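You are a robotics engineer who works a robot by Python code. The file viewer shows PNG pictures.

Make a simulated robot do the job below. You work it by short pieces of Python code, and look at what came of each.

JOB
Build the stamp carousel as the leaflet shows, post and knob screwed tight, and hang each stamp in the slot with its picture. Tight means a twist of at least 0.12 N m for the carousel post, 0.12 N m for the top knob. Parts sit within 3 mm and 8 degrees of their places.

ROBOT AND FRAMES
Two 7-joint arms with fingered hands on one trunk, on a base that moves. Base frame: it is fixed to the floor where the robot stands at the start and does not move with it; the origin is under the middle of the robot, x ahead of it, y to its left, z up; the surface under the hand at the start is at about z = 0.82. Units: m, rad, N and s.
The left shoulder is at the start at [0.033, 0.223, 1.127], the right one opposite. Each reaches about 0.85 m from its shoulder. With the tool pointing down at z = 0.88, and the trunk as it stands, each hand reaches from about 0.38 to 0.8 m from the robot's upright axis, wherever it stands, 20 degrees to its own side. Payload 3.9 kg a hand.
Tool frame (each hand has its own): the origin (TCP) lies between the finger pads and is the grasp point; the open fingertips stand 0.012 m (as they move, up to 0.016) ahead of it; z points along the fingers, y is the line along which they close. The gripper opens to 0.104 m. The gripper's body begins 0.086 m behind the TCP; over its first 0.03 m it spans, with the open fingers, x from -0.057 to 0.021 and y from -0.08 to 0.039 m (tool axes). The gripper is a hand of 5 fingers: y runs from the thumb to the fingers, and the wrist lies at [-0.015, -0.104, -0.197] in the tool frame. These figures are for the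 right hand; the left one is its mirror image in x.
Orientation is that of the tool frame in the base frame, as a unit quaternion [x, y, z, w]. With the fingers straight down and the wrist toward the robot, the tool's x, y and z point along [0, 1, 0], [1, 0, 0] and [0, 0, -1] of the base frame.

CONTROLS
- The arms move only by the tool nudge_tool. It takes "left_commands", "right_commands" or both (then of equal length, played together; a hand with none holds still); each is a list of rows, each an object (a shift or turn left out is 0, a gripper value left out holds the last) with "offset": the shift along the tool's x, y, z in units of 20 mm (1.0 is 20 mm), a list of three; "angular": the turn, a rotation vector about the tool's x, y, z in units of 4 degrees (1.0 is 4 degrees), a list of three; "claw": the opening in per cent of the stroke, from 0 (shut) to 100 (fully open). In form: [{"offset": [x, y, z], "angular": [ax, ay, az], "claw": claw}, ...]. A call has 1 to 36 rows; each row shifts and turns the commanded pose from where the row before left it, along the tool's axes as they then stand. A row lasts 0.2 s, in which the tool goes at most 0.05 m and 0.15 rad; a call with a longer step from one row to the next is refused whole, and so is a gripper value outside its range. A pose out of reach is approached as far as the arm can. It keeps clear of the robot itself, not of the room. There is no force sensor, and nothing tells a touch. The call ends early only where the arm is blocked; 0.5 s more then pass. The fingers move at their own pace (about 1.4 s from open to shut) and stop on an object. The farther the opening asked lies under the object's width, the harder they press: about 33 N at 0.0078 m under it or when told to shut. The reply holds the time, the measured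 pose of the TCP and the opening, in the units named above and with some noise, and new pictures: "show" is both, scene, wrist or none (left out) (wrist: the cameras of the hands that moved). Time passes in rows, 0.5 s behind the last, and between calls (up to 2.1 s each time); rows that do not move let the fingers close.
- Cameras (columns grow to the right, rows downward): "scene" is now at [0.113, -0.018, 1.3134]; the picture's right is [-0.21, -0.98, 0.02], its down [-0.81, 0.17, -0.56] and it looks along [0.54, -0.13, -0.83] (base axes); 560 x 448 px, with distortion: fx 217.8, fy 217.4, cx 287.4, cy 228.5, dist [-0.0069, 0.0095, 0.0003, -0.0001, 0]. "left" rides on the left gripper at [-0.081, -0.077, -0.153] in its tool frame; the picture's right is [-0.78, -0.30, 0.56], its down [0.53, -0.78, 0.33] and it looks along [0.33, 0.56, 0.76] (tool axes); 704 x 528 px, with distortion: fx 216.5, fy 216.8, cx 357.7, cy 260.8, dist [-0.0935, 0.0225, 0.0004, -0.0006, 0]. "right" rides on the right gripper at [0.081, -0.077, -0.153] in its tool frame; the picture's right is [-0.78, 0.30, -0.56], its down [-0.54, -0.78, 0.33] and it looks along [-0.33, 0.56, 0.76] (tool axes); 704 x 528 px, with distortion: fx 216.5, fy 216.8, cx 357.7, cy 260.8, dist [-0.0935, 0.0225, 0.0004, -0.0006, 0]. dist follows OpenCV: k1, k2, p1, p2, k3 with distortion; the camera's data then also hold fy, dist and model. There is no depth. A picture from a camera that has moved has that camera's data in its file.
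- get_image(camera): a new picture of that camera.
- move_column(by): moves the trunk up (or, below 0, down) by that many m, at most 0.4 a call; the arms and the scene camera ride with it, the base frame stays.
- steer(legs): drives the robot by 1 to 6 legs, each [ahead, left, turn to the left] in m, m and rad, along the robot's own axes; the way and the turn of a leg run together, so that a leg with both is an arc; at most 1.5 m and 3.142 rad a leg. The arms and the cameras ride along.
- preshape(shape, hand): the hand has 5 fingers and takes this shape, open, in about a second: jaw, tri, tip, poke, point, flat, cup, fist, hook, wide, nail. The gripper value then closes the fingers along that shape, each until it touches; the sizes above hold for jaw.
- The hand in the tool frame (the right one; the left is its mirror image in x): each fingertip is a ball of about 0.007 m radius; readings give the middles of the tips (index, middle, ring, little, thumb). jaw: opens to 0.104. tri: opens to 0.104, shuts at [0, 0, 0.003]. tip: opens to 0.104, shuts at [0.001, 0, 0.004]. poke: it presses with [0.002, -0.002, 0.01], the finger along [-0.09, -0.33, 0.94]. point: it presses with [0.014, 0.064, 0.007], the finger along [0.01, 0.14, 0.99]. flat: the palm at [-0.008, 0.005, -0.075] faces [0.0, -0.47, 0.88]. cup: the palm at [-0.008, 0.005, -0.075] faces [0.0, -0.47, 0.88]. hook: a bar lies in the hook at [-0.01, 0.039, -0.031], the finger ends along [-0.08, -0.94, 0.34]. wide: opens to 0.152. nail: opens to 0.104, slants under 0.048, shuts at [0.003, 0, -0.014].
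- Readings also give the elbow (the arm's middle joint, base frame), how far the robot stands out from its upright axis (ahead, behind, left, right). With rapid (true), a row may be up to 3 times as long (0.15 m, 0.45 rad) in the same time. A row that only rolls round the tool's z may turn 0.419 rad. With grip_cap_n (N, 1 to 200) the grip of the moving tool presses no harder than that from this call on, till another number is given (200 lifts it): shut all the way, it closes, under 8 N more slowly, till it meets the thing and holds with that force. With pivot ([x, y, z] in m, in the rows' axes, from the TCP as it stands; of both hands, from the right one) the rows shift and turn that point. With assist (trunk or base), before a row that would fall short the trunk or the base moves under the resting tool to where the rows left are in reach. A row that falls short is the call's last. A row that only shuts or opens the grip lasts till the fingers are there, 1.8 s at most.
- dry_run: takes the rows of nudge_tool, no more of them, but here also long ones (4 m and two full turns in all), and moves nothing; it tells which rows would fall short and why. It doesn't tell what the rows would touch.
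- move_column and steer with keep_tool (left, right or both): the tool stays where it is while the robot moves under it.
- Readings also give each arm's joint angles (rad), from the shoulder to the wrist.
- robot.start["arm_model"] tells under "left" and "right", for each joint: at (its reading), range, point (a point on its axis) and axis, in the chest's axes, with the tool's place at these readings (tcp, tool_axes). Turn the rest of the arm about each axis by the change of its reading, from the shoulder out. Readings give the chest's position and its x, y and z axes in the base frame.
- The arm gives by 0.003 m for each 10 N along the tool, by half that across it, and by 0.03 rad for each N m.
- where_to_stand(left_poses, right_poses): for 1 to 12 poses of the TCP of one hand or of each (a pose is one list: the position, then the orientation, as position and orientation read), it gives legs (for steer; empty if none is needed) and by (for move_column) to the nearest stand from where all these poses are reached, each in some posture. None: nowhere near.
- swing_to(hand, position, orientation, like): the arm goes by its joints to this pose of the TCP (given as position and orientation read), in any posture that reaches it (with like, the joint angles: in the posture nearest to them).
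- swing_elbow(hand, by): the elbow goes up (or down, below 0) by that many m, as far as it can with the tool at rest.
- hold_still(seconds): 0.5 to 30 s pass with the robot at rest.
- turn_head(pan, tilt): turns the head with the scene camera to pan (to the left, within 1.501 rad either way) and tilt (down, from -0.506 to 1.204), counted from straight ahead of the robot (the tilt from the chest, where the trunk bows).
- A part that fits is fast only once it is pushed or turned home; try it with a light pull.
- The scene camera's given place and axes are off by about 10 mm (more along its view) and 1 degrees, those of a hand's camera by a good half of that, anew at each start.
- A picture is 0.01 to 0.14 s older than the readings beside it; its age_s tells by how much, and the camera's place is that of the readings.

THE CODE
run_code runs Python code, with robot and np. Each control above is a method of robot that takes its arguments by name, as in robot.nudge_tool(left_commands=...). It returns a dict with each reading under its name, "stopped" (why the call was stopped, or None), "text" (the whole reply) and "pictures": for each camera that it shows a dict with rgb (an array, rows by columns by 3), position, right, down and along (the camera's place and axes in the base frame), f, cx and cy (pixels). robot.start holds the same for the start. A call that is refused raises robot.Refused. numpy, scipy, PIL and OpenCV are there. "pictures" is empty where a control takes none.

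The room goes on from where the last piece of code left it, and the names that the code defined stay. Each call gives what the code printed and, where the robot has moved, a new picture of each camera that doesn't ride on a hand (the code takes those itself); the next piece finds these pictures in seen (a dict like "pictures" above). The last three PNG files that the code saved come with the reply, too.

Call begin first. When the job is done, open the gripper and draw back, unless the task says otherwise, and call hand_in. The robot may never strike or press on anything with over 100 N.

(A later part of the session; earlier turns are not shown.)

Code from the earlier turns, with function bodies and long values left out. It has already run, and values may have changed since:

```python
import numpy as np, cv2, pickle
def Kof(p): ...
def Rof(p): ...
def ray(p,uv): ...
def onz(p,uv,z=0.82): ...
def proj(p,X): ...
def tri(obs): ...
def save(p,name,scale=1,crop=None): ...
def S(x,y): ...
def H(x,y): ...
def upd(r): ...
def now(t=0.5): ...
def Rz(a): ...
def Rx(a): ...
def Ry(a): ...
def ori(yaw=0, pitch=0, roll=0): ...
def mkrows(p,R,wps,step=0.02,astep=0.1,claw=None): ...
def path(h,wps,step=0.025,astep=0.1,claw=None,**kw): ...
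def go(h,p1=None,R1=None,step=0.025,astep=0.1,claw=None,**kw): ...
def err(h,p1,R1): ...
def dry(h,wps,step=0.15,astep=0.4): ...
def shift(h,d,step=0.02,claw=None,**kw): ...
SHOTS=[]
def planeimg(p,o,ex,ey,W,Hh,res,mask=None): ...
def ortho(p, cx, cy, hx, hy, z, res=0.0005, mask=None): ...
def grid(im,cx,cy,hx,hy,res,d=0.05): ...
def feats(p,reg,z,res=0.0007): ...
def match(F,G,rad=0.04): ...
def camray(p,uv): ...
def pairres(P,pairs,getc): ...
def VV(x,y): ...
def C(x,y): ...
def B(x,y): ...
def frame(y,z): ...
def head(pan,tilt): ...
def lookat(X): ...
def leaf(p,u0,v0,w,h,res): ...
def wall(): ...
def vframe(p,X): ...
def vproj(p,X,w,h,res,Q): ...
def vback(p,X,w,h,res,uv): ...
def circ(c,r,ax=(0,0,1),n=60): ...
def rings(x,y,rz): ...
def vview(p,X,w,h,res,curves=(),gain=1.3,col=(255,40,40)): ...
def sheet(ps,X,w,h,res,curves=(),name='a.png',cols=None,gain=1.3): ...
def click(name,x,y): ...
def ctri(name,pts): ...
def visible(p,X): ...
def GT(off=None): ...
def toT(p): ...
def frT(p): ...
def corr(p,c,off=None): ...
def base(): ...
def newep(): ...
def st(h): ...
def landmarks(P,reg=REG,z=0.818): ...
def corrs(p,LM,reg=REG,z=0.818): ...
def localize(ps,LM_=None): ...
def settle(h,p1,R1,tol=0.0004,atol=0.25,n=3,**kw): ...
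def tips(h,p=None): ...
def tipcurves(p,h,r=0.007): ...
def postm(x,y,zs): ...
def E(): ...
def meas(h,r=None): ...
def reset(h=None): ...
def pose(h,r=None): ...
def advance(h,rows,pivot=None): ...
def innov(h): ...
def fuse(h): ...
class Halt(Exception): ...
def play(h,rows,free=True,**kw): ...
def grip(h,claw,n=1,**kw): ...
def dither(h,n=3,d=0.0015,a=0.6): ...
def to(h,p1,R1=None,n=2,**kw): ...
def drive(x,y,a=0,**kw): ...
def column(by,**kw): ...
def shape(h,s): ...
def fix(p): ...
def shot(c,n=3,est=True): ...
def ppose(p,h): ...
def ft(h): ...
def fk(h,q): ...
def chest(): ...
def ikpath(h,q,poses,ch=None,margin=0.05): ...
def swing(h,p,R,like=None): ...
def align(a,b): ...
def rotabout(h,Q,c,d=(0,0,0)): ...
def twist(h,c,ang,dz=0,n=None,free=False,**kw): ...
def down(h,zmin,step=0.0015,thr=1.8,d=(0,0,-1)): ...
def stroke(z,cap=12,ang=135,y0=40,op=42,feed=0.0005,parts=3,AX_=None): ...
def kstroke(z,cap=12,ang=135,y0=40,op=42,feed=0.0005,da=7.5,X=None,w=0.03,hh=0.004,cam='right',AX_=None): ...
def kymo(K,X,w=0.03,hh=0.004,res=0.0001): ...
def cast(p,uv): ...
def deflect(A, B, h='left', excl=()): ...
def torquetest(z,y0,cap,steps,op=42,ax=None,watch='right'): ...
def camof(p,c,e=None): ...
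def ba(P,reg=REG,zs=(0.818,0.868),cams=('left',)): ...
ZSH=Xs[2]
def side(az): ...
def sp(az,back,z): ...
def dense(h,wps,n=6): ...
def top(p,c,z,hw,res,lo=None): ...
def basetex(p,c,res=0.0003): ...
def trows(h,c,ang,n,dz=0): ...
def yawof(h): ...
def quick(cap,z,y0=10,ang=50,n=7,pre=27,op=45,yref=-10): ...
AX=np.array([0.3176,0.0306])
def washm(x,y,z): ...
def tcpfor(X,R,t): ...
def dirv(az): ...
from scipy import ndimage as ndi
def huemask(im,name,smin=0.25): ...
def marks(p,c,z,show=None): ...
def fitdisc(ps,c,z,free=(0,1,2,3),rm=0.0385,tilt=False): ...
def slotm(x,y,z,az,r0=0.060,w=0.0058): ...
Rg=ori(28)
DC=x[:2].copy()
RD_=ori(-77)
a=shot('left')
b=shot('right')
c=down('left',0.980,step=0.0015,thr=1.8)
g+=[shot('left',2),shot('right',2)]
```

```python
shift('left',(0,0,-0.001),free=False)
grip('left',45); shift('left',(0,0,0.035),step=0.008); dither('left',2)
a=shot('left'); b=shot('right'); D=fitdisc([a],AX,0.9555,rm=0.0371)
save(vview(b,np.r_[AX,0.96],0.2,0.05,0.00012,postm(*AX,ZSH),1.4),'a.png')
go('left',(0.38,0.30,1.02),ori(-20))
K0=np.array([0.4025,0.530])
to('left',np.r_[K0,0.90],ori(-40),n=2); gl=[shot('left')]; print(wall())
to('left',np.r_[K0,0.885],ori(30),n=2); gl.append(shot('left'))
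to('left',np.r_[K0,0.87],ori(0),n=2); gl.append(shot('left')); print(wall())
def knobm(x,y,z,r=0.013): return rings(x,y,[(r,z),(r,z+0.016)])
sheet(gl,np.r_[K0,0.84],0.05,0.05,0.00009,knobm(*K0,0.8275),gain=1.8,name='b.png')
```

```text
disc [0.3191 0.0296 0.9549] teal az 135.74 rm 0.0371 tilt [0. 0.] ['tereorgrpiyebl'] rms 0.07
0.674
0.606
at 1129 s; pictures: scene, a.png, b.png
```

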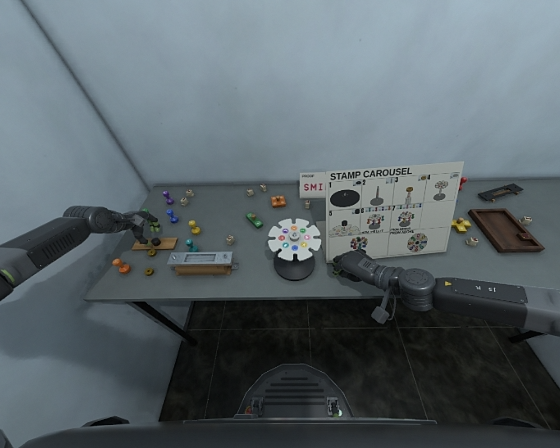

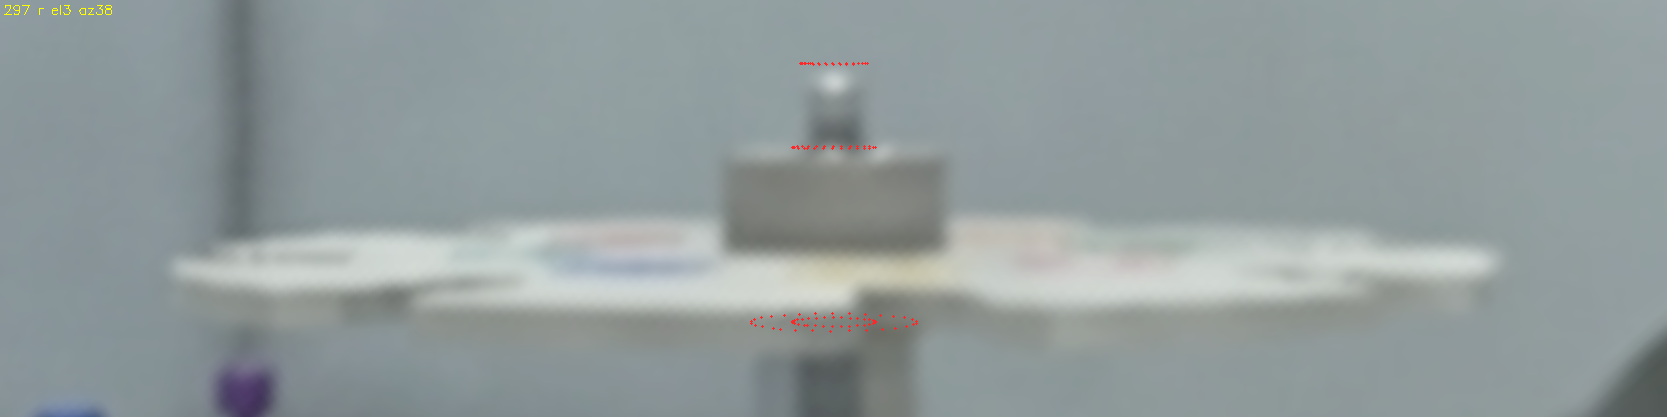

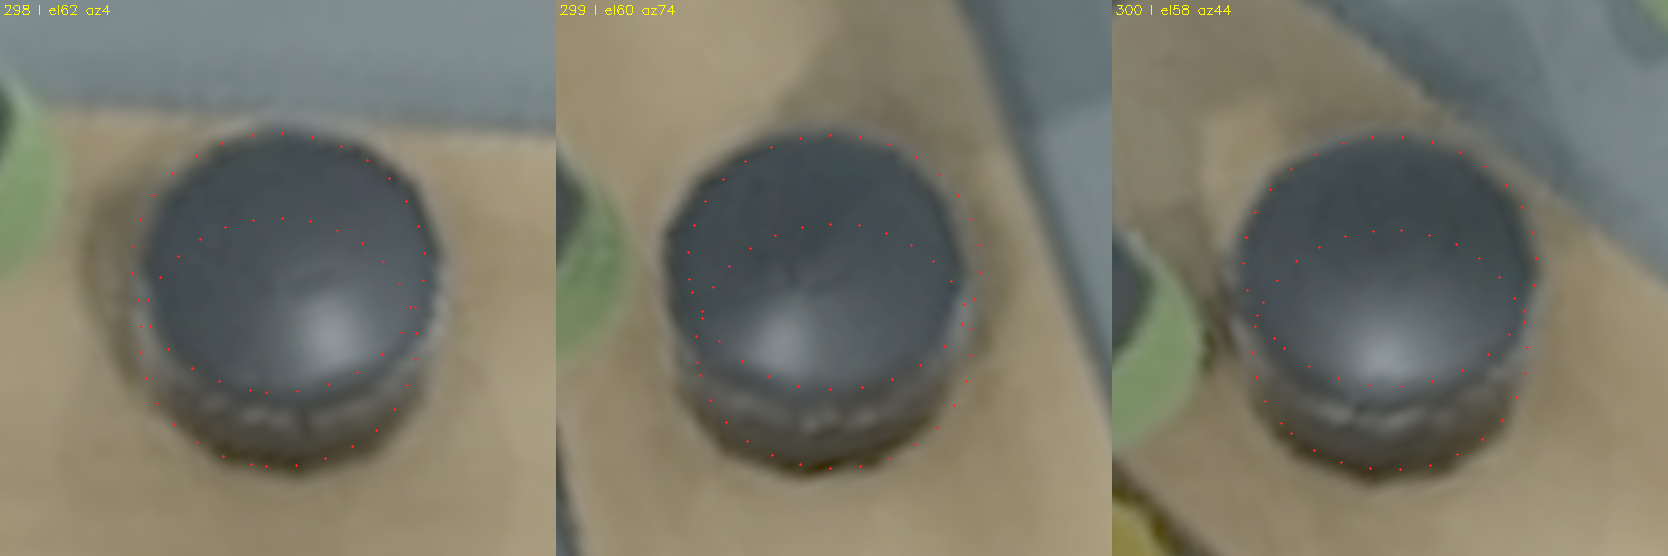

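```python
Xk,e=ctri('b.png',[(291,262),(815,262),(1386,268)]); print(Xk,e)
K0=np.array([0.4012,0.5295])
grip('left',40); to('left',np.r_[K0,0.855],ori(0),n=2,step=0.008); g=[shot('left',2)]
down('left',0.8418,step=0.002,thr=1.8)
grip('left',0,grip_cap_n=8); now(); ft('left'); g.append(shot('left',2))
shift('left',(0,0,0.02),step=0.004,free=False); ft('left'); g.append(shot('left',2))
sheet(g,np.r_[K0,0.845],0.06,0.06,0.0001,knobm(*K0,0.8275),gain=1.8,name='b.png')
```

```text
[0.4005 0.5285 0.8463] [0.34, 0.12, 0.32]
0.853 [-0.7  0.4  1.7] | 0.851 [ 0.5 -0.  -0.3] | 0.849 [ 0.3 -1.3  1. ] | 0.847 [-1.4 -0.1  0. ] | 0.845 [-1.2 -0.1  0.4] | 0.843 [ 0.8 -1.2  0.8] | 0.8418 [-0.3  0.4  0.1] | 
0.0203 [[-8.4, 15.9, 4.3], [9.6, 16.8, 3.6], [0.0, -20.5, 3.1]] (array([-0.7,  0.8,  0. ]), array([ 0.2 ,  0.28, -0.01]))
0.02 [[-9.2, 14.6, 3.6], [7.9, 16.5, 2.8], [0.0, -20.5, 3.1]] (array([-0.1, -0.3,  0.1]), array([ 0.2 ,  0.28, -0.01]))
at 1141 s; pictures: scene, b.png
```

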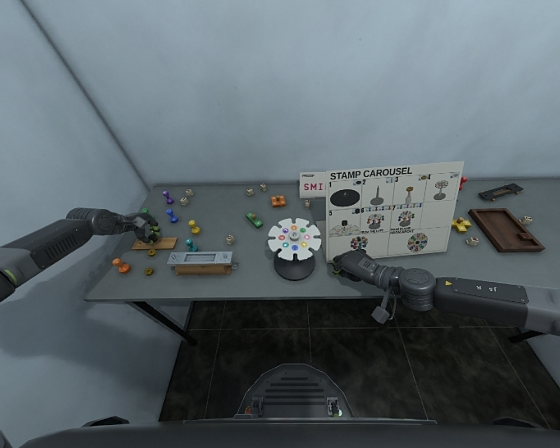

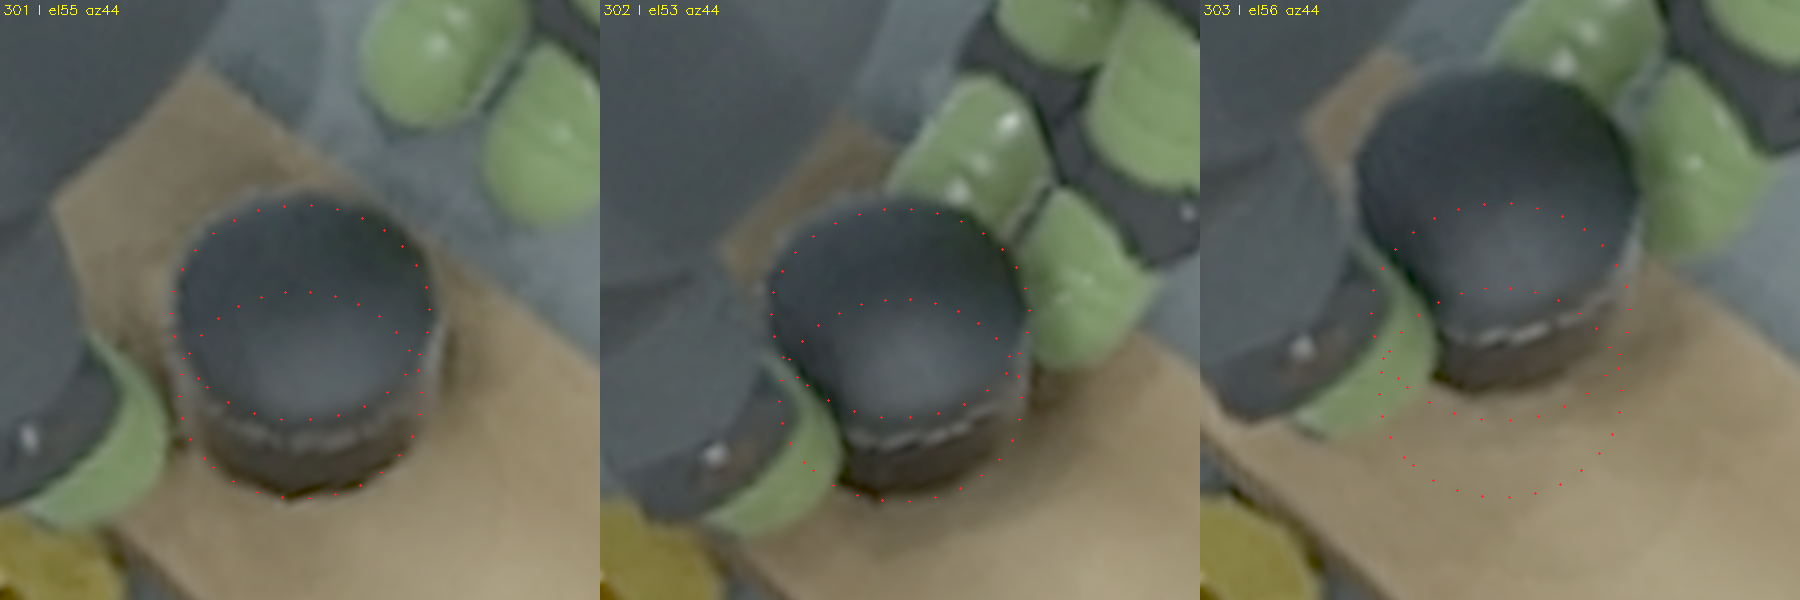

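```python
go('left',np.r_[K0,1.02],ori(0),step=0.02)
AX=np.array([0.3187,0.0299]); RK=ori(-65)
go('left',(0.34,0.14,1.02),ori(-40),step=0.02); to('left',np.r_[AX,1.004],RK,n=3); ft('left')
a=shot('left'); b=shot('right'); x=fitdisc([a],AX,0.9549,free=(0,1,3),rm=0.0371)
def hubm(x,y): return rings(x,y,[(0.0138,0.9668),(0.0033,0.977)])
sheet([a,b],np.r_[AX,0.985],0.06,0.06,0.00008,knobm(*AX,0.9897)+hubm(*AX),gain=1.6,name='b.png')
```

```text
0.0178 [[-8.0, 14.8, 3.6], [8.2, 15.4, 4.5], [0.1, -19.6, 4.0]] (array([1.4, 0.9, 1.5]), array([-0.17, -0.19, -0.11]))
disc [0.3187 0.0309 0.9549] teal az 135.76 rm 0.0371 tilt [0. 0.] ['terepiyebl'] rms 0.06
at 1154 s; pictures: scene, b.png
```

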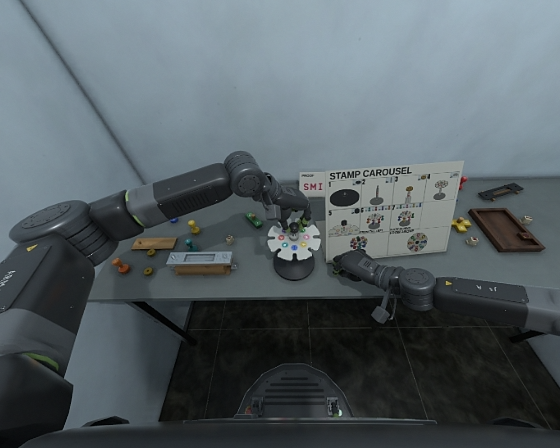

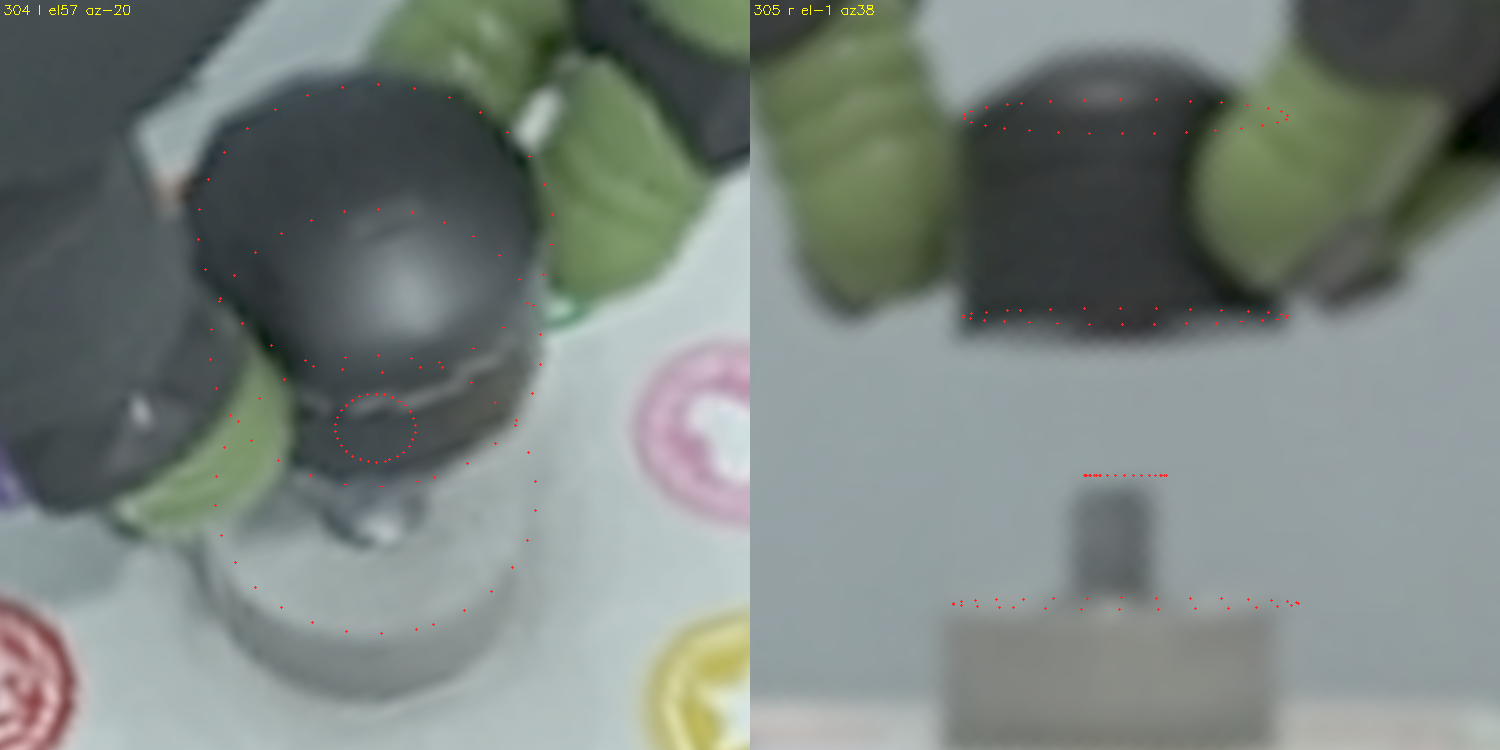

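```python
p1,R1=rotabout('left',align(0.015*dirv(128)+[0,0,1],(0,0,1)),np.r_[AX,0.989],(-0.0009,0.00045,-0.011))
go('left',p1,R1,step=0.004,free=False); g=[shot('right',2)]
for i in range(3):
    c=down('left',pose('left')[0][2]-0.003,step=0.0015,thr=1.6); g.append(shot('right',2))
    if c: break
ft('left')
sheet(g,np.r_[AX,0.976],0.045,0.04,0.0001,hubm(*AX),gain=1.6,name='b.png')
```

```text
0.9915 [ 0.3  0.8 -1.4] | 0.99 [ 0.   0.6 -0.3] | 
0.9885 [-0.6 -0.9 -1.8] | 0.987 [-0.6 -1.  -0.7] | 
0.9855 [ 0.2 -0.5  1.9] | 0.984 [ 0.2 -0.5  3.1] | contact
0.0191 [[-8.0, 14.8, 3.6], [8.9, 16.5, 2.5], [0.1, -20.5, 2.7]] (array([ 0.2, -0.5,  3.1]), array([-0.34, -0.14, -0.11]))
at 1157 s; pictures: scene, b.png
```

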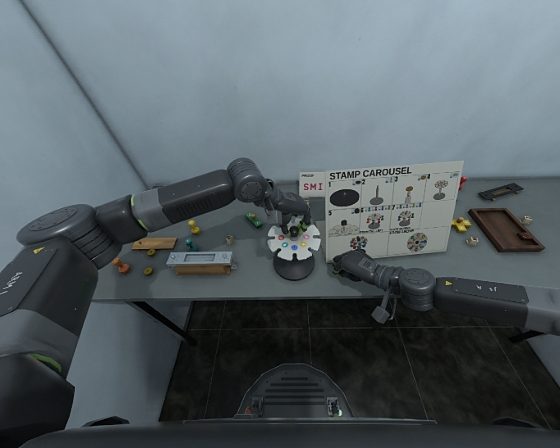

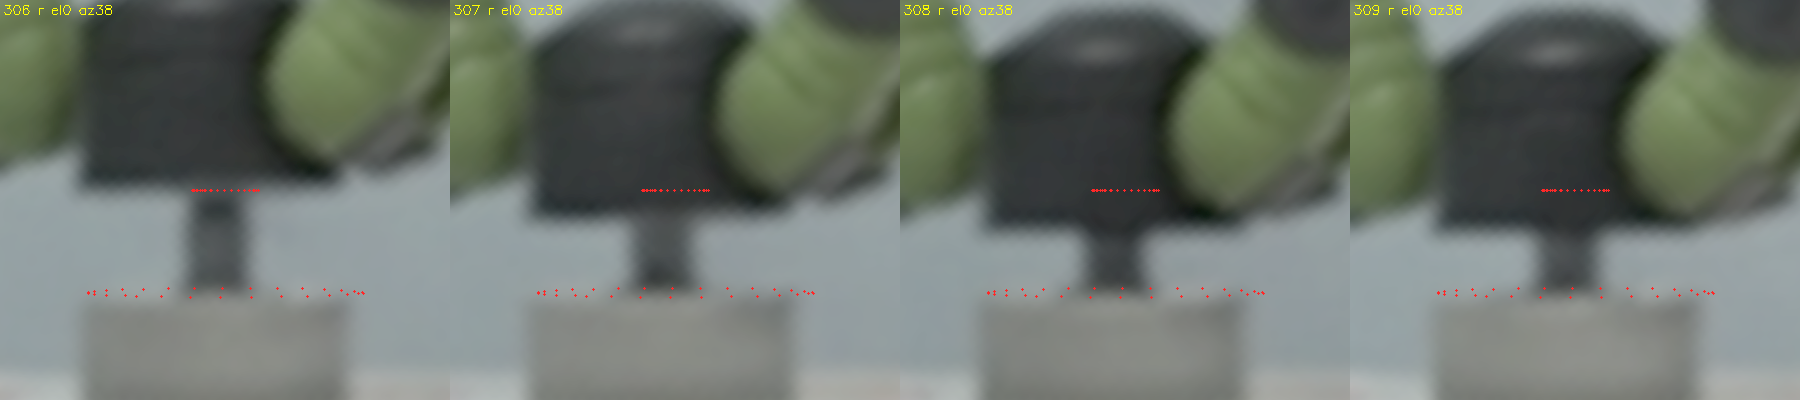

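```python
print(pose('left')[0]); AX=np.array([0.3180,0.0306])
shift('left',(0,0,0.0022),free=False)
twist('left',AX,-60,-0.0002); ft('left'); GS=[shot('right',2)]
def gap(p):
    im=planeimg(p,np.r_[AX,0.982]-vframe(p,np.r_[AX,0.976])[0]*0.011,vframe(p,np.r_[AX,0.976])[0],(0,0,-1),220,220,0.0001)[0].astype(float).mean(2)
    pr=ndi.gaussian_filter1d(np.c_[im[:,10:50],im[:,170:210]].mean(1),2); i=np.argmax(np.gradient(pr)); return 0.982-i*0.0001
def kstroke2(z,cap=10,y0=35,ang=150,feed=0.0004,op=42,n=22):
    grip('left',op,grip_cap_n=cap)
    twist('left',AX,y0-yawof('left'),free=True); to('left',np.r_[AX,z],ori(y0),n=1)
    grip('left',0,grip_cap_n=cap); play('left',trows('left',AX,-ang,n,-feed),free=False); ft('left')
    grip('left',op); GS.append(shot('right',2)); zb=gap(GS[-1]); print('knob bottom %.4f'%zb); return zb
zb=gap(GS[0]); print(zb)
for i in range(2): zb=kstroke2(0.9875-(0.9731-zb))
sheet(GS,np.r_[AX,0.976],0.045,0.04,0.0001,hubm(*AX),gain=1.6,name='b.png')
```

```text
[0.3179 0.0302 0.984 ]
0.0206 [[-8.0, 14.8, 3.6], [8.3, 16.2, 3.4], [0.1, -20.5, 2.7]] (array([-0.3,  0.2,  0.3]), array([-0.27, -0.1 , -0.05]))
0.9725
0.0201 [[-7.9, 17.0, 4.3], [8.4, 17.5, 2.3], [1.0, -19.1, 3.8]] (array([0.2, 0.3, 1.4]), array([-0.1 ,  0.23, -0.31]))
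knob bottom 0.9722
0.0184 [[-9.7, 15.1, 5.0], [9.2, 16.6, 3.4], [0.2, -19.1, 3.0]] (array([-1.7, -0.4, -0.8]), array([-0.11,  0.01,  0.06]))
knob bottom 0.9723
at 1196 s; pictures: scene, b.png
```

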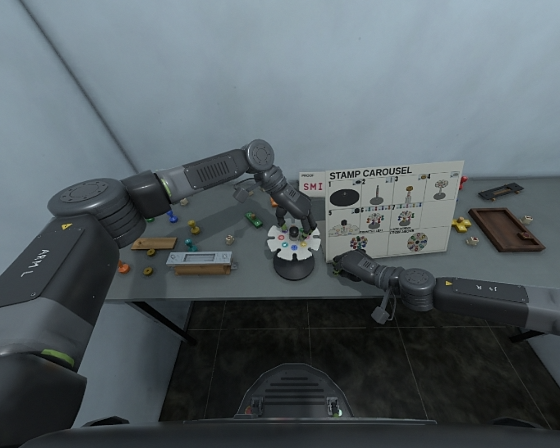

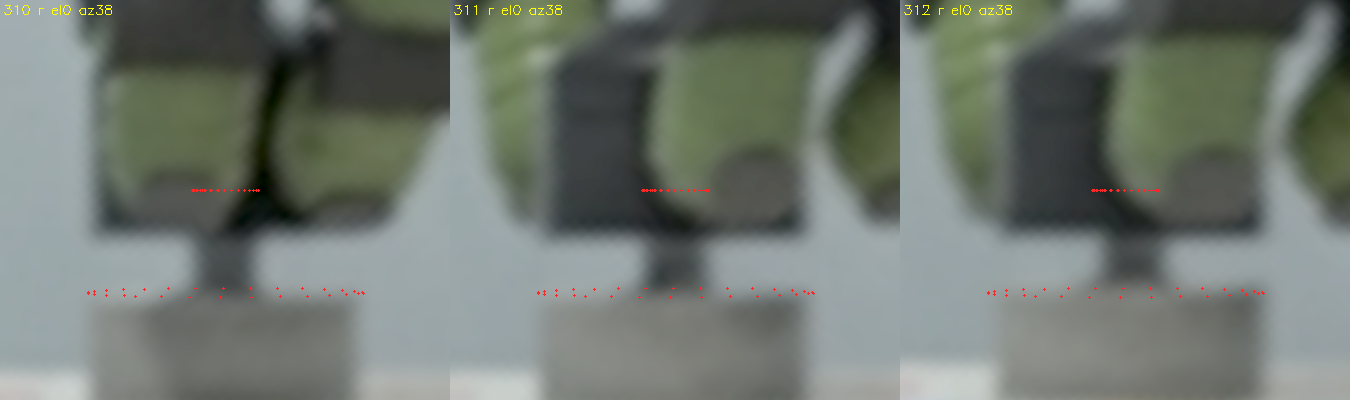

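```python
def gap(p):
    ex=vframe(p,np.r_[AX,0.976])[0]
    im=planeimg(p,np.r_[AX,0.982]-ex*0.011,ex,(0,0,-1),220,220,0.0001)[0].astype(float)
    im=np.concatenate([im[:,15:55],im[:,165:205]],1).mean(1)
    g=np.gradient(ndi.gaussian_filter1d(im.mean(1),2)); i=np.argmax(g)
    br=np.gradient(ndi.gaussian_filter1d(im[:,2]-im[:,0],2)); j=i+5+np.argmin(br[i+5:i+90])
    return 0.982-i*0.0001,(j-i)*0.1
def kstroke2(cap=10,y0=35,ang=150,feed=0.0004,op=42,n=22,look=True):
    global AX,zk
    grip('left',op,grip_cap_n=cap)
    twist('left',AX,-60-yawof('left'),free=True); to('left',np.r_[AX,zk],ori(-60),n=1); a=shot('left',2); GS.append(shot('right',2)); zb,gp=gap(GS[-1])
    twist('left',AX,y0-yawof('left'),free=True); to('left',np.r_[AX,zk],ori(y0),n=1); b=shot('left',2)
    x=fitdisc([a,b],AX,0.9549,rm=0.0371); AX=x[:2].copy(); print('knob bottom %.4f gap %.1f'%(zb,gp))
    go('left',np.r_[AX,zk],ori(y0),free=False)
    grip('left',0,grip_cap_n=cap); play('left',trows('left',AX,-ang,n,-feed),free=False); ft('left')
    grip('left',op); zk-=feed
zk=0.9865; GS=[]
for i in range(4): kstroke2()
sheet(GS,np.r_[AX,0.976],0.045,0.04,0.0001,hubm(*AX),gain=1.6,name='b.png')
```

```text
disc [0.3181 0.031  0.9568] teal az 135.49 rm 0.0371 tilt [0. 0.] ['tepiyebl', 'orgrpiye'] rms 0.39
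knob bottom 0.9725 gap 4.8
0.019 [[-9.4, 16.0, 4.2], [8.5, 15.5, 3.6], [-0.3, -18.8, 2.5]] (array([-0.9, -2. ,  1.1]), array([-0.11,  0.12, -0.05]))
disc [0.3187 0.0307 0.9556] teal az 135.54 rm 0.0371 tilt [0. 0.] ['tepiyebl', 'orgrpiye'] rms 0.14
knob bottom 0.9720 gap 4.1
0.0181 [[-9.1, 14.9, 4.0], [9.1, 15.7, 4.3], [0.4, -18.6, 3.2]] (array([-1.4, -0.1,  0.2]), array([-0.35, -0.1 ,  0.31]))
disc [0.3181 0.0311 0.9567] teal az 135.35 rm 0.0371 tilt [0. 0.] ['tepiyebl', 'orgrpiye'] rms 0.40
knob bottom 0.9713 gap 3.2
0.0202 [[-9.0, 14.7, 3.8], [8.5, 16.4, 4.7], [0.1, -19.2, 2.6]] (array([-0.2, -0.3,  0.5]), array([-0.35, -0.1 , -0.31]))
disc [0.318  0.0312 0.9566] teal az 135.38 rm 0.0371 tilt [0. 0.] ['tepiyebl', 'orgrpiye'] rms 0.34
knob bottom 0.9708 gap 3.4
0.0208 [[-8.5, 16.1, 3.8], [7.6, 15.9, 3.5], [0.7, -18.6, 1.5]] (array([-1.4, -0.8, -0.6]), array([0.02, 0.46, 0.2 ]))
at 1280 s; pictures: scene, b.png
```

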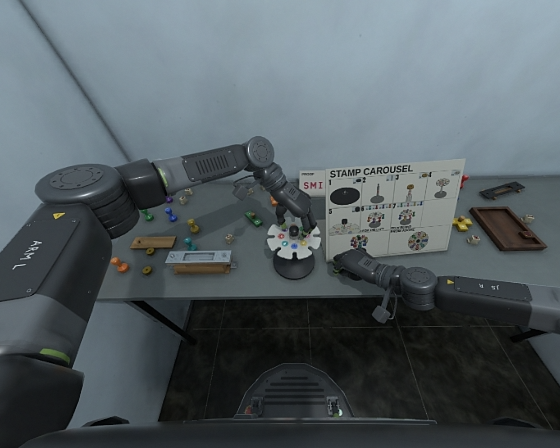

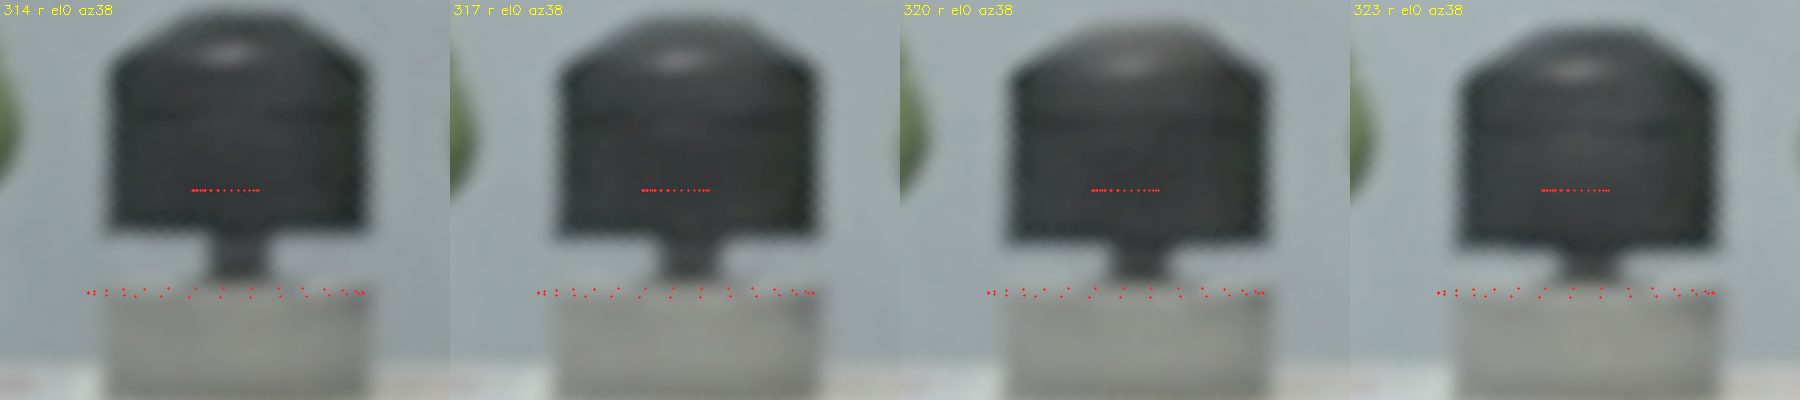

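```python
GS=[]; zk-=0.0005
for i in range(5): kstroke2(feed=0.0005)
twist('left',AX,-60-yawof('left'),free=True); GS.append(shot('right'))
sheet(GS,np.r_[AX,0.976],0.04,0.04,0.00013,hubm(*AX),gain=1.6,name='b.png')
```

```text
disc [0.3185 0.0315 0.9571] teal az 135.93 rm 0.0371 tilt [0. 0.] ['tepiyebl', 'orgrpiye'] rms 0.20
knob bottom 0.9705 gap 3.2
0.0208 [[-8.3, 17.1, 3.5], [8.3, 16.2, 3.3], [-0.6, -18.4, 2.6]] (array([-0.8, -0.1, -0.8]), array([-0.34,  0.13, -0.05]))
disc [0.3186 0.0311 0.9566] teal az 135.25 rm 0.0371 tilt [0. 0.] ['tepiyebl', 'orgrpiye'] rms 0.49
knob bottom 0.9699 gap 2.9
0.0202 [[-8.3, 15.7, 3.0], [7.9, 17.3, 4.1], [1.1, -18.6, 1.9]] (array([ 0.4, -0.2,  0.3]), array([-0.11,  0.01, -0.31]))
disc [0.3184 0.0308 0.957 ] teal az 135.70 rm 0.0371 tilt [0. 0.] ['tepiyebl', 'orgrpiye'] rms 0.23
knob bottom 0.9693 gap 1.9
0.0206 [[-8.8, 15.8, 3.4], [8.6, 16.1, 4.3], [-0.1, -18.7, 1.9]] (array([-0.5, -0.4, -0.9]), array([-0.11,  0.01, -0.05]))
disc [0.318  0.0311 0.9565] teal az 135.83 rm 0.0371 tilt [0. 0.] ['tepiyebl', 'orgrpiye'] rms 0.25
knob bottom 0.9689 gap 1.9
0.0171 [[-10.7, 19.7, 5.4], [9.3, 9.9, 2.0], [1.1, -14.9, 1.4]] (array([ 1.3, -4. ,  1.6]), array([-0.59, -0.32, -0.05]))
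disc [0.3096 0.0271 0.9559] teal az 126.29 rm 0.0371 tilt [0. 0.] ['tepiyebl', 'orgrpiye'] rms 0.11
knob bottom 0.9686 gap 2.0
0.0149 [[-7.1, 10.2, 1.1], [9.4, 6.2, 1.1], [-1.3, -7.5, -0.1]] (array([ 2.6, -3. ,  5.3]), array([-0.83, -0.65,  0.06]))
at 1387 s; pictures: scene, b.png
```

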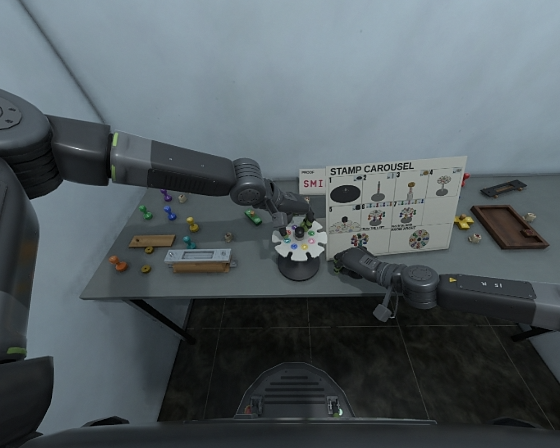

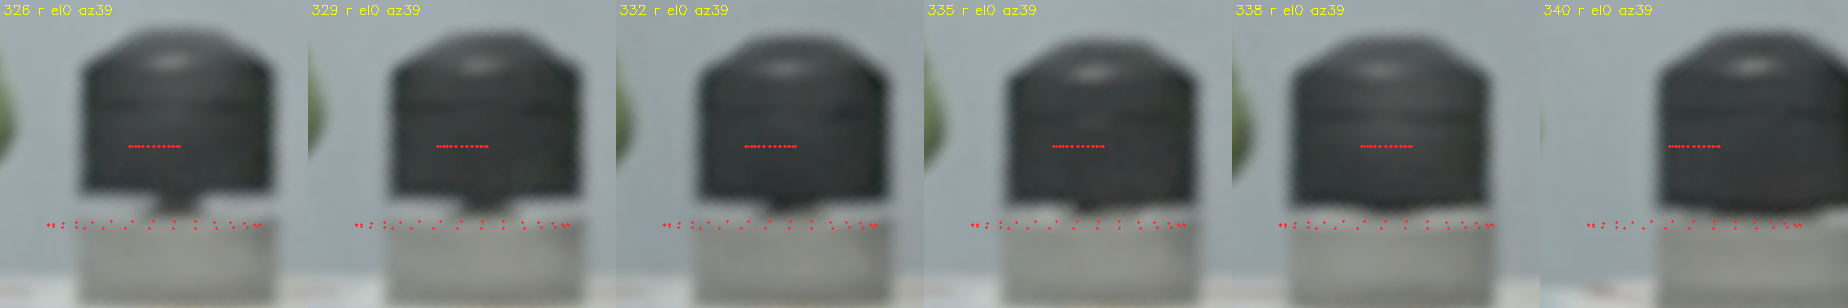

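```python
st('left'); ft('left'); shift('left',(0,0,0.04),step=0.008)
to('left',np.r_[AX,1.025],ori(-60),n=2); a=shot('left')
to('left',np.r_[AX,1.025],ori(25),n=2); b=shot('left')
x=fitdisc([a,b],AX,0.956,rm=0.0371); x=fitdisc([a,b],x[:2],0.956,free=(0,1,2,3,5,6),rm=0.0371); AX=x[:2].copy()
c=shot('right'); save(c,'a.png',1.5)
sheet([a,b],np.r_[AX,0.97],0.06,0.06,0.00008,knobm(*AX,0.969),gain=1.8,name='b.png')
```

```text
left p [0.3093 0.027  0.9821] y [ 0.4976 -0.8674  0.    ] z [ 0.  0. -1.] w 0.0443 
  q [1.894, 0.41, -2.168, 1.768, 1.56, -0.44, 0.346] elbow [0.1596 0.3705 1.3218]
0.0443 [[-7.9, 28.8, 3.9], [8.0, 28.6, 2.9], [0.3, -29.0, 3.2]] (array([-0., -0.,  0.]), array([ 0.  ,  0.  , -0.01]))
disc [0.3078 0.0151 0.9558] teal az 109.68 rm 0.0371 tilt [0. 0.] ['tepugrpiyebl', 'orgrpiyebl'] rms 0.21
disc [0.3078 0.015  0.9558] teal az 109.66 rm 0.0371 tilt [0.1 0.4] ['tepugrpiyebl', 'orgrpiyebl'] rms 0.18
at 1399 s; pictures: scene, a.png, b.png
```

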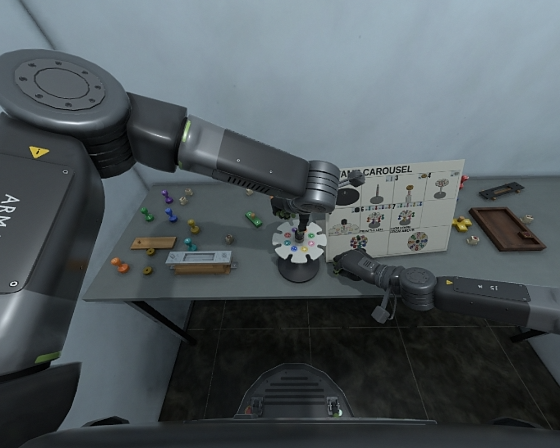

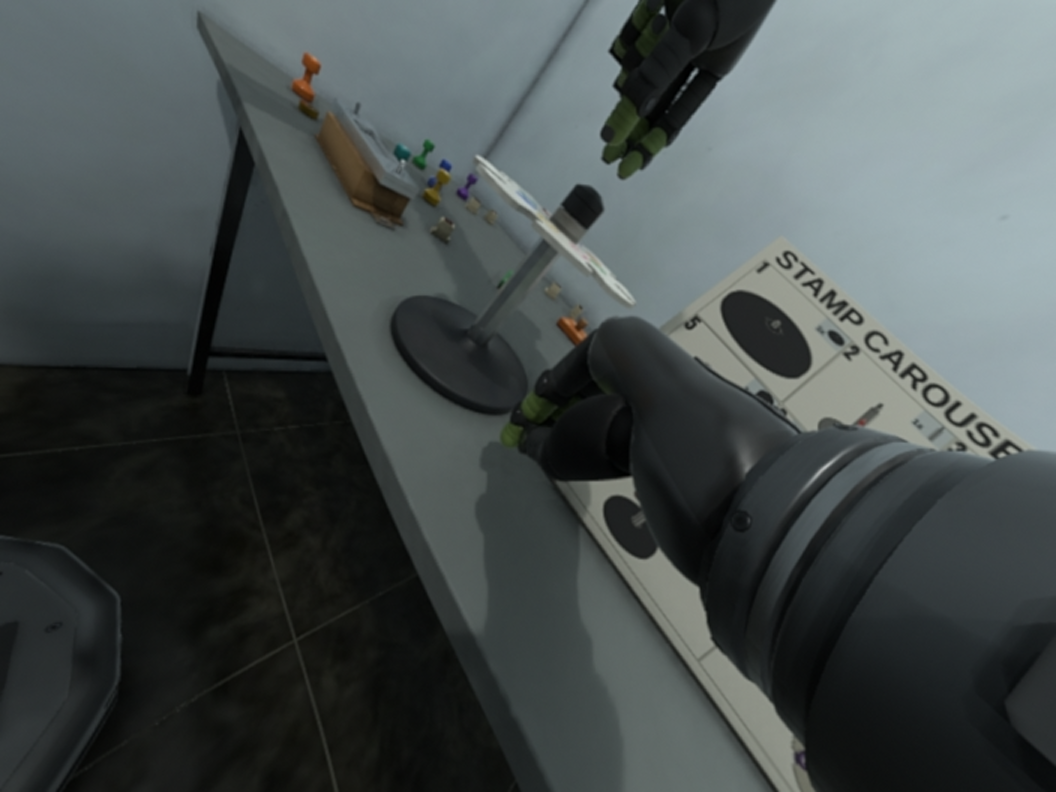

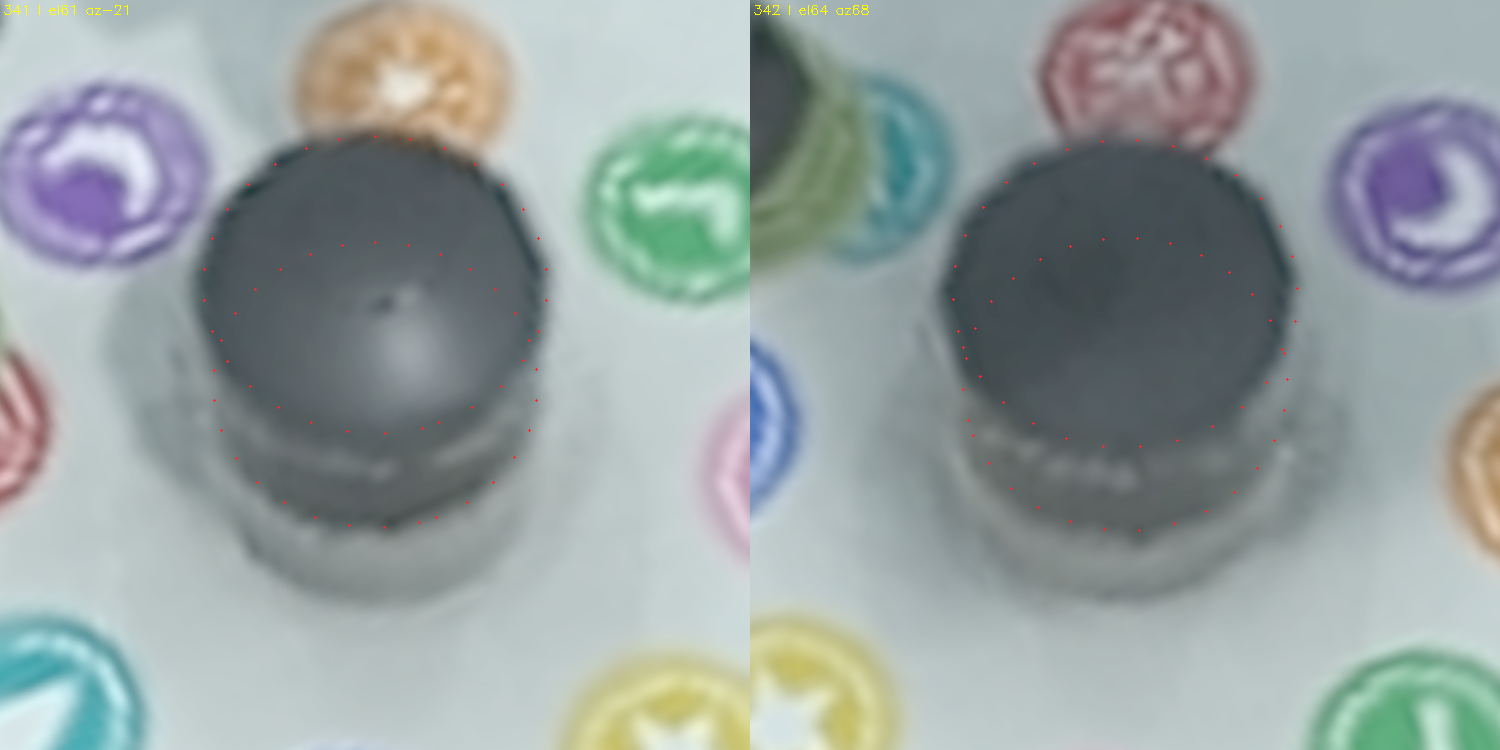

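```python
RH2=ori(22,35); c=AX+0.061*dirv(-158)[:2]
print(dry('right',[(np.r_[c+[-0.03,-0.03],0.865],RH2),(np.r_[c,0.855],RH2),(np.r_[c,0.835],RH2)],step=0.02)[:100])
go('right',np.r_[c+[-0.03,-0.03],0.865],RH2,step=0.015); reset('right'); to('right',np.r_[c,0.853],RH2,n=3,step=0.01)
down('right',0.832,thr=1.7); ft('right')
to('left',np.r_[AX,0.9835],ori(-20),n=2,step=0.01); a=shot('left',4); b=shot('right')
x=fitdisc([a],AX,0.9558,free=(0,1,3),rm=0.0371)
def knobphase(p,c=None):
    c=AX if c is None else c; az=np.degrees(np.arctan2(*(np.array(c)-p['position'][:2])[::-1]))
    A=az+np.arange(-75,76,2.); r=np.arange(0.009,0.018,0.0001); g=p['rgb'].astype(np.float32).mean(2)
    X=np.r_[c,0.9848]+np.array([dirv(t) for t in A])[:,None]*r[None,:,None]; uv=proj(p,X.reshape(-1,3)).reshape(len(A),len(r),2).astype(np.float32)
    I=cv2.remap(g,uv[...,0],uv[...,1],cv2.INTER_CUBIC); d=np.clip(np.gradient(ndi.gaussian_filter1d(I,3,axis=1),axis=1),0,None)**3
    e=(d*r).sum(1)/d.sum(1); t=np.radians(A); M=np.c_[np.ones_like(t),np.cos(t),np.sin(t),np.cos(2*t),np.sin(2*t),np.cos(12*t),np.sin(12*t)]
    s=np.linalg.lstsq(M,e,rcond=None)[0]; return round(np.degrees(np.arctan2(s[6],s[5]))/12%30,1),round(np.hypot(s[5],s[6])*1000,3),round(np.std(M@s-e)*1000,3)
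print([knobphase(p) for p in (SHOTS[341],SHOTS[342],a)])
save(b,'a.png',1.3)
sheet([a],np.r_[AX,0.975],0.06,0.06,0.00008,knobm(*AX,0.969),gain=1.8,name='b.png')
```

```text
every row is in reach
right fingertips at the last pose, as now bent (base frame): [[0.236, -0.084, 
0.8515 [1.4 1.9 0.2] | 0.85 [ 0.4 -0.9 -0.6] | 0.8485 [ 0.8 -0.2 -0.4] | 0.847 [-0.6  0.4  1.3] | 0.8455 [ 0.6 -0.2  0.5] | 0.844 [ 0.7 -0.4  0.4] | 0.8425 [0.1 0.3 1.2] | 0.841 [-1.4  1.1  1. ] | 0.8395 [ 1.9 -1.1 -0. ] | 0.838 [-0.   0.1  2.3] | 0.8365 [-0.   0.1  3.7] | contact
0.0 [[6.0, -0.5, 2.9], [-11.6, 5.4, 3.7], [-1.9, 5.1, -0.5]] (array([-0. ,  0.1,  3.7]), array([-0.18, -0.15, -0.07]))
disc [0.3087 0.0153 0.9558] teal az 109.72 rm 0.0371 tilt [0. 0.] ['grpiye'] rms 0.14
[(np.float64(30.0), np.float64(0.147), np.float64(0.32)), (np.float64(15.3), np.float64(0.197), np.float64(0.35)), (np.float64(17.8), np.float64(0.545), np.float64(0.638))]
at 1418 s; pictures: scene, a.png, b.png
```

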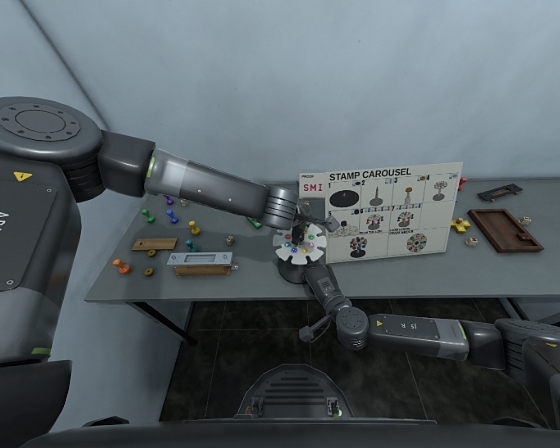

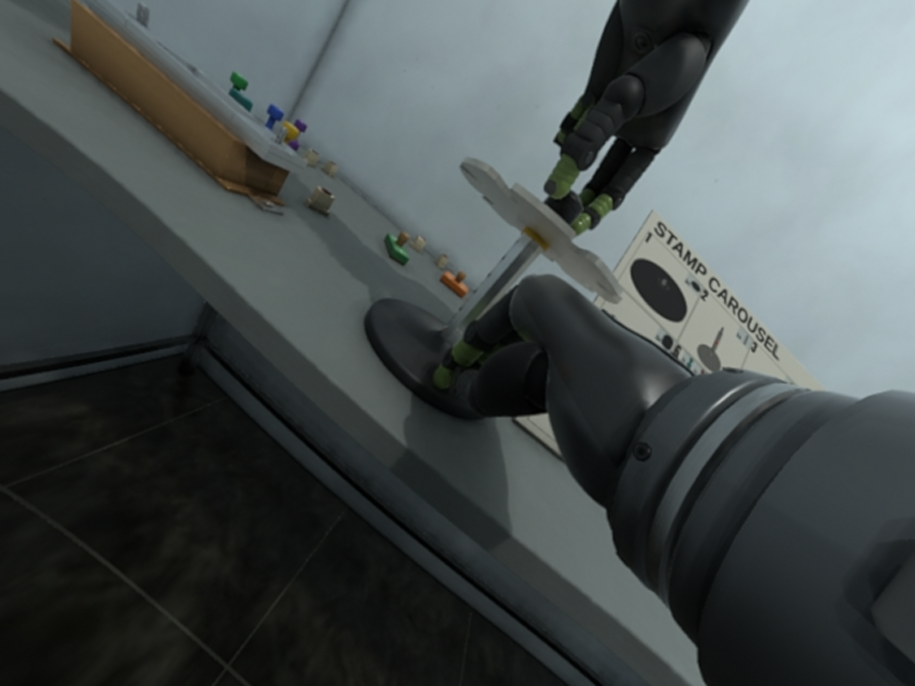

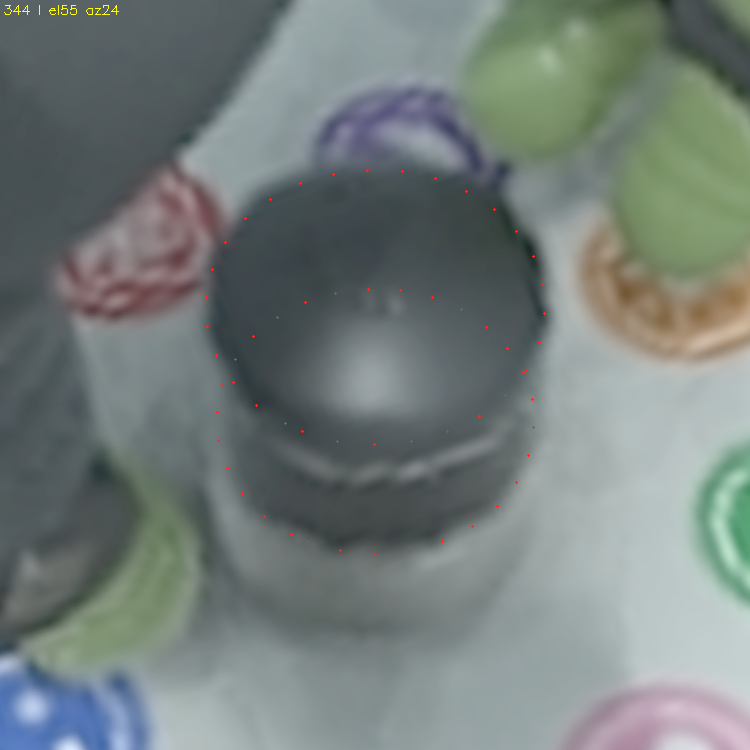

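```python
AX=np.array([0.3083,0.0152])
def quickk(cap,z=0.9835,y0=-5,ang=24,n=4,pre=36,op=44):
    twist('left',AX,y0-yawof('left'),free=True); to('left',np.r_[AX,z],ori(y0),n=1)
    grip('left',pre,grip_cap_n=cap); grip('left',0); ft('left')
    play('left',trows('left',AX,-ang,n),free=False); ft('left'); A=shot('left',1)
    grip('left',op); B_=shot('left',1); deflect(A,B_,excl=[(AX,0.13)])
    twist('left',AX,-20-yawof('left'),free=True); to('left',np.r_[AX,z],ori(-20),n=1)
    a=shot('left'); fitdisc([a],AX,0.9558,free=(0,1,3),rm=0.0371)
    return a,shot('right')
Q=[(a,b)]
for cap in (12,15): Q.append(quickk(cap))
sheet([q[0] for q in Q],np.r_[AX,0.975],0.04,0.045,0.00008,gain=2.0,name='b.png')
save(kymo([q[1] for q in Q],np.r_[AX,0.915],hh=0.02),'a.png',2.5); ft('right')
```

```text
0.0208 [[-8.0, 17.4, 4.1], [8.6, 15.9, 4.2], [0.6, -19.4, 3.5]] (array([-1.6,  0.4,  0.2]), array([ 0.18, -0.14, -0.13]))
0.0207 [[-8.0, 17.4, 4.1], [8.8, 14.9, 2.9], [-4.4, -18.5, 2.6]] (array([-1.5,  0.6,  0.1]), array([-0.07,  0.09,  0.2 ]))
shift mm [ 0.2  -0.03 -0.42] turn deg [-0.05   0.011  0.317] Nm about z 0.185 n 256 med 0.038
disc [0.3086 0.0157 0.9558] teal az 109.92 rm 0.0371 tilt [0. 0.] ['grpiye'] rms 0.04
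0.0197 [[-8.3, 15.2, 4.0], [8.7, 16.3, 4.2], [0.0, -18.8, 3.4]] (array([ 0.9,  0.4, -0.5]), array([ 0.09, -0.07, -0.04]))
0.0185 [[-9.0, 15.7, 4.0], [9.4, 15.3, 4.1], [-5.4, -18.7, 2.9]] (array([ 1.2,  0.7, -0.1]), array([ 0.07, -0.09,  0.3 ]))
shift mm [-0.02 -0.47 -0.93] turn deg [-0.259 -0.016  0.322] Nm about z 0.187 n 254 med 0.04
disc [0.3095 0.0155 0.9558] teal az 108.52 rm 0.0371 tilt [0. 0.] ['grpiye'] rms 0.07
0.0 [[5.9, 0.9, 2.7], [-11.6, 5.4, 3.7], [-1.9, 5.1, -0.5]] (array([-1.5,  0.8,  1.8]), array([-0.08, -0.19, -0.05]))
at 1444 s; pictures: scene, b.png, a.png
```

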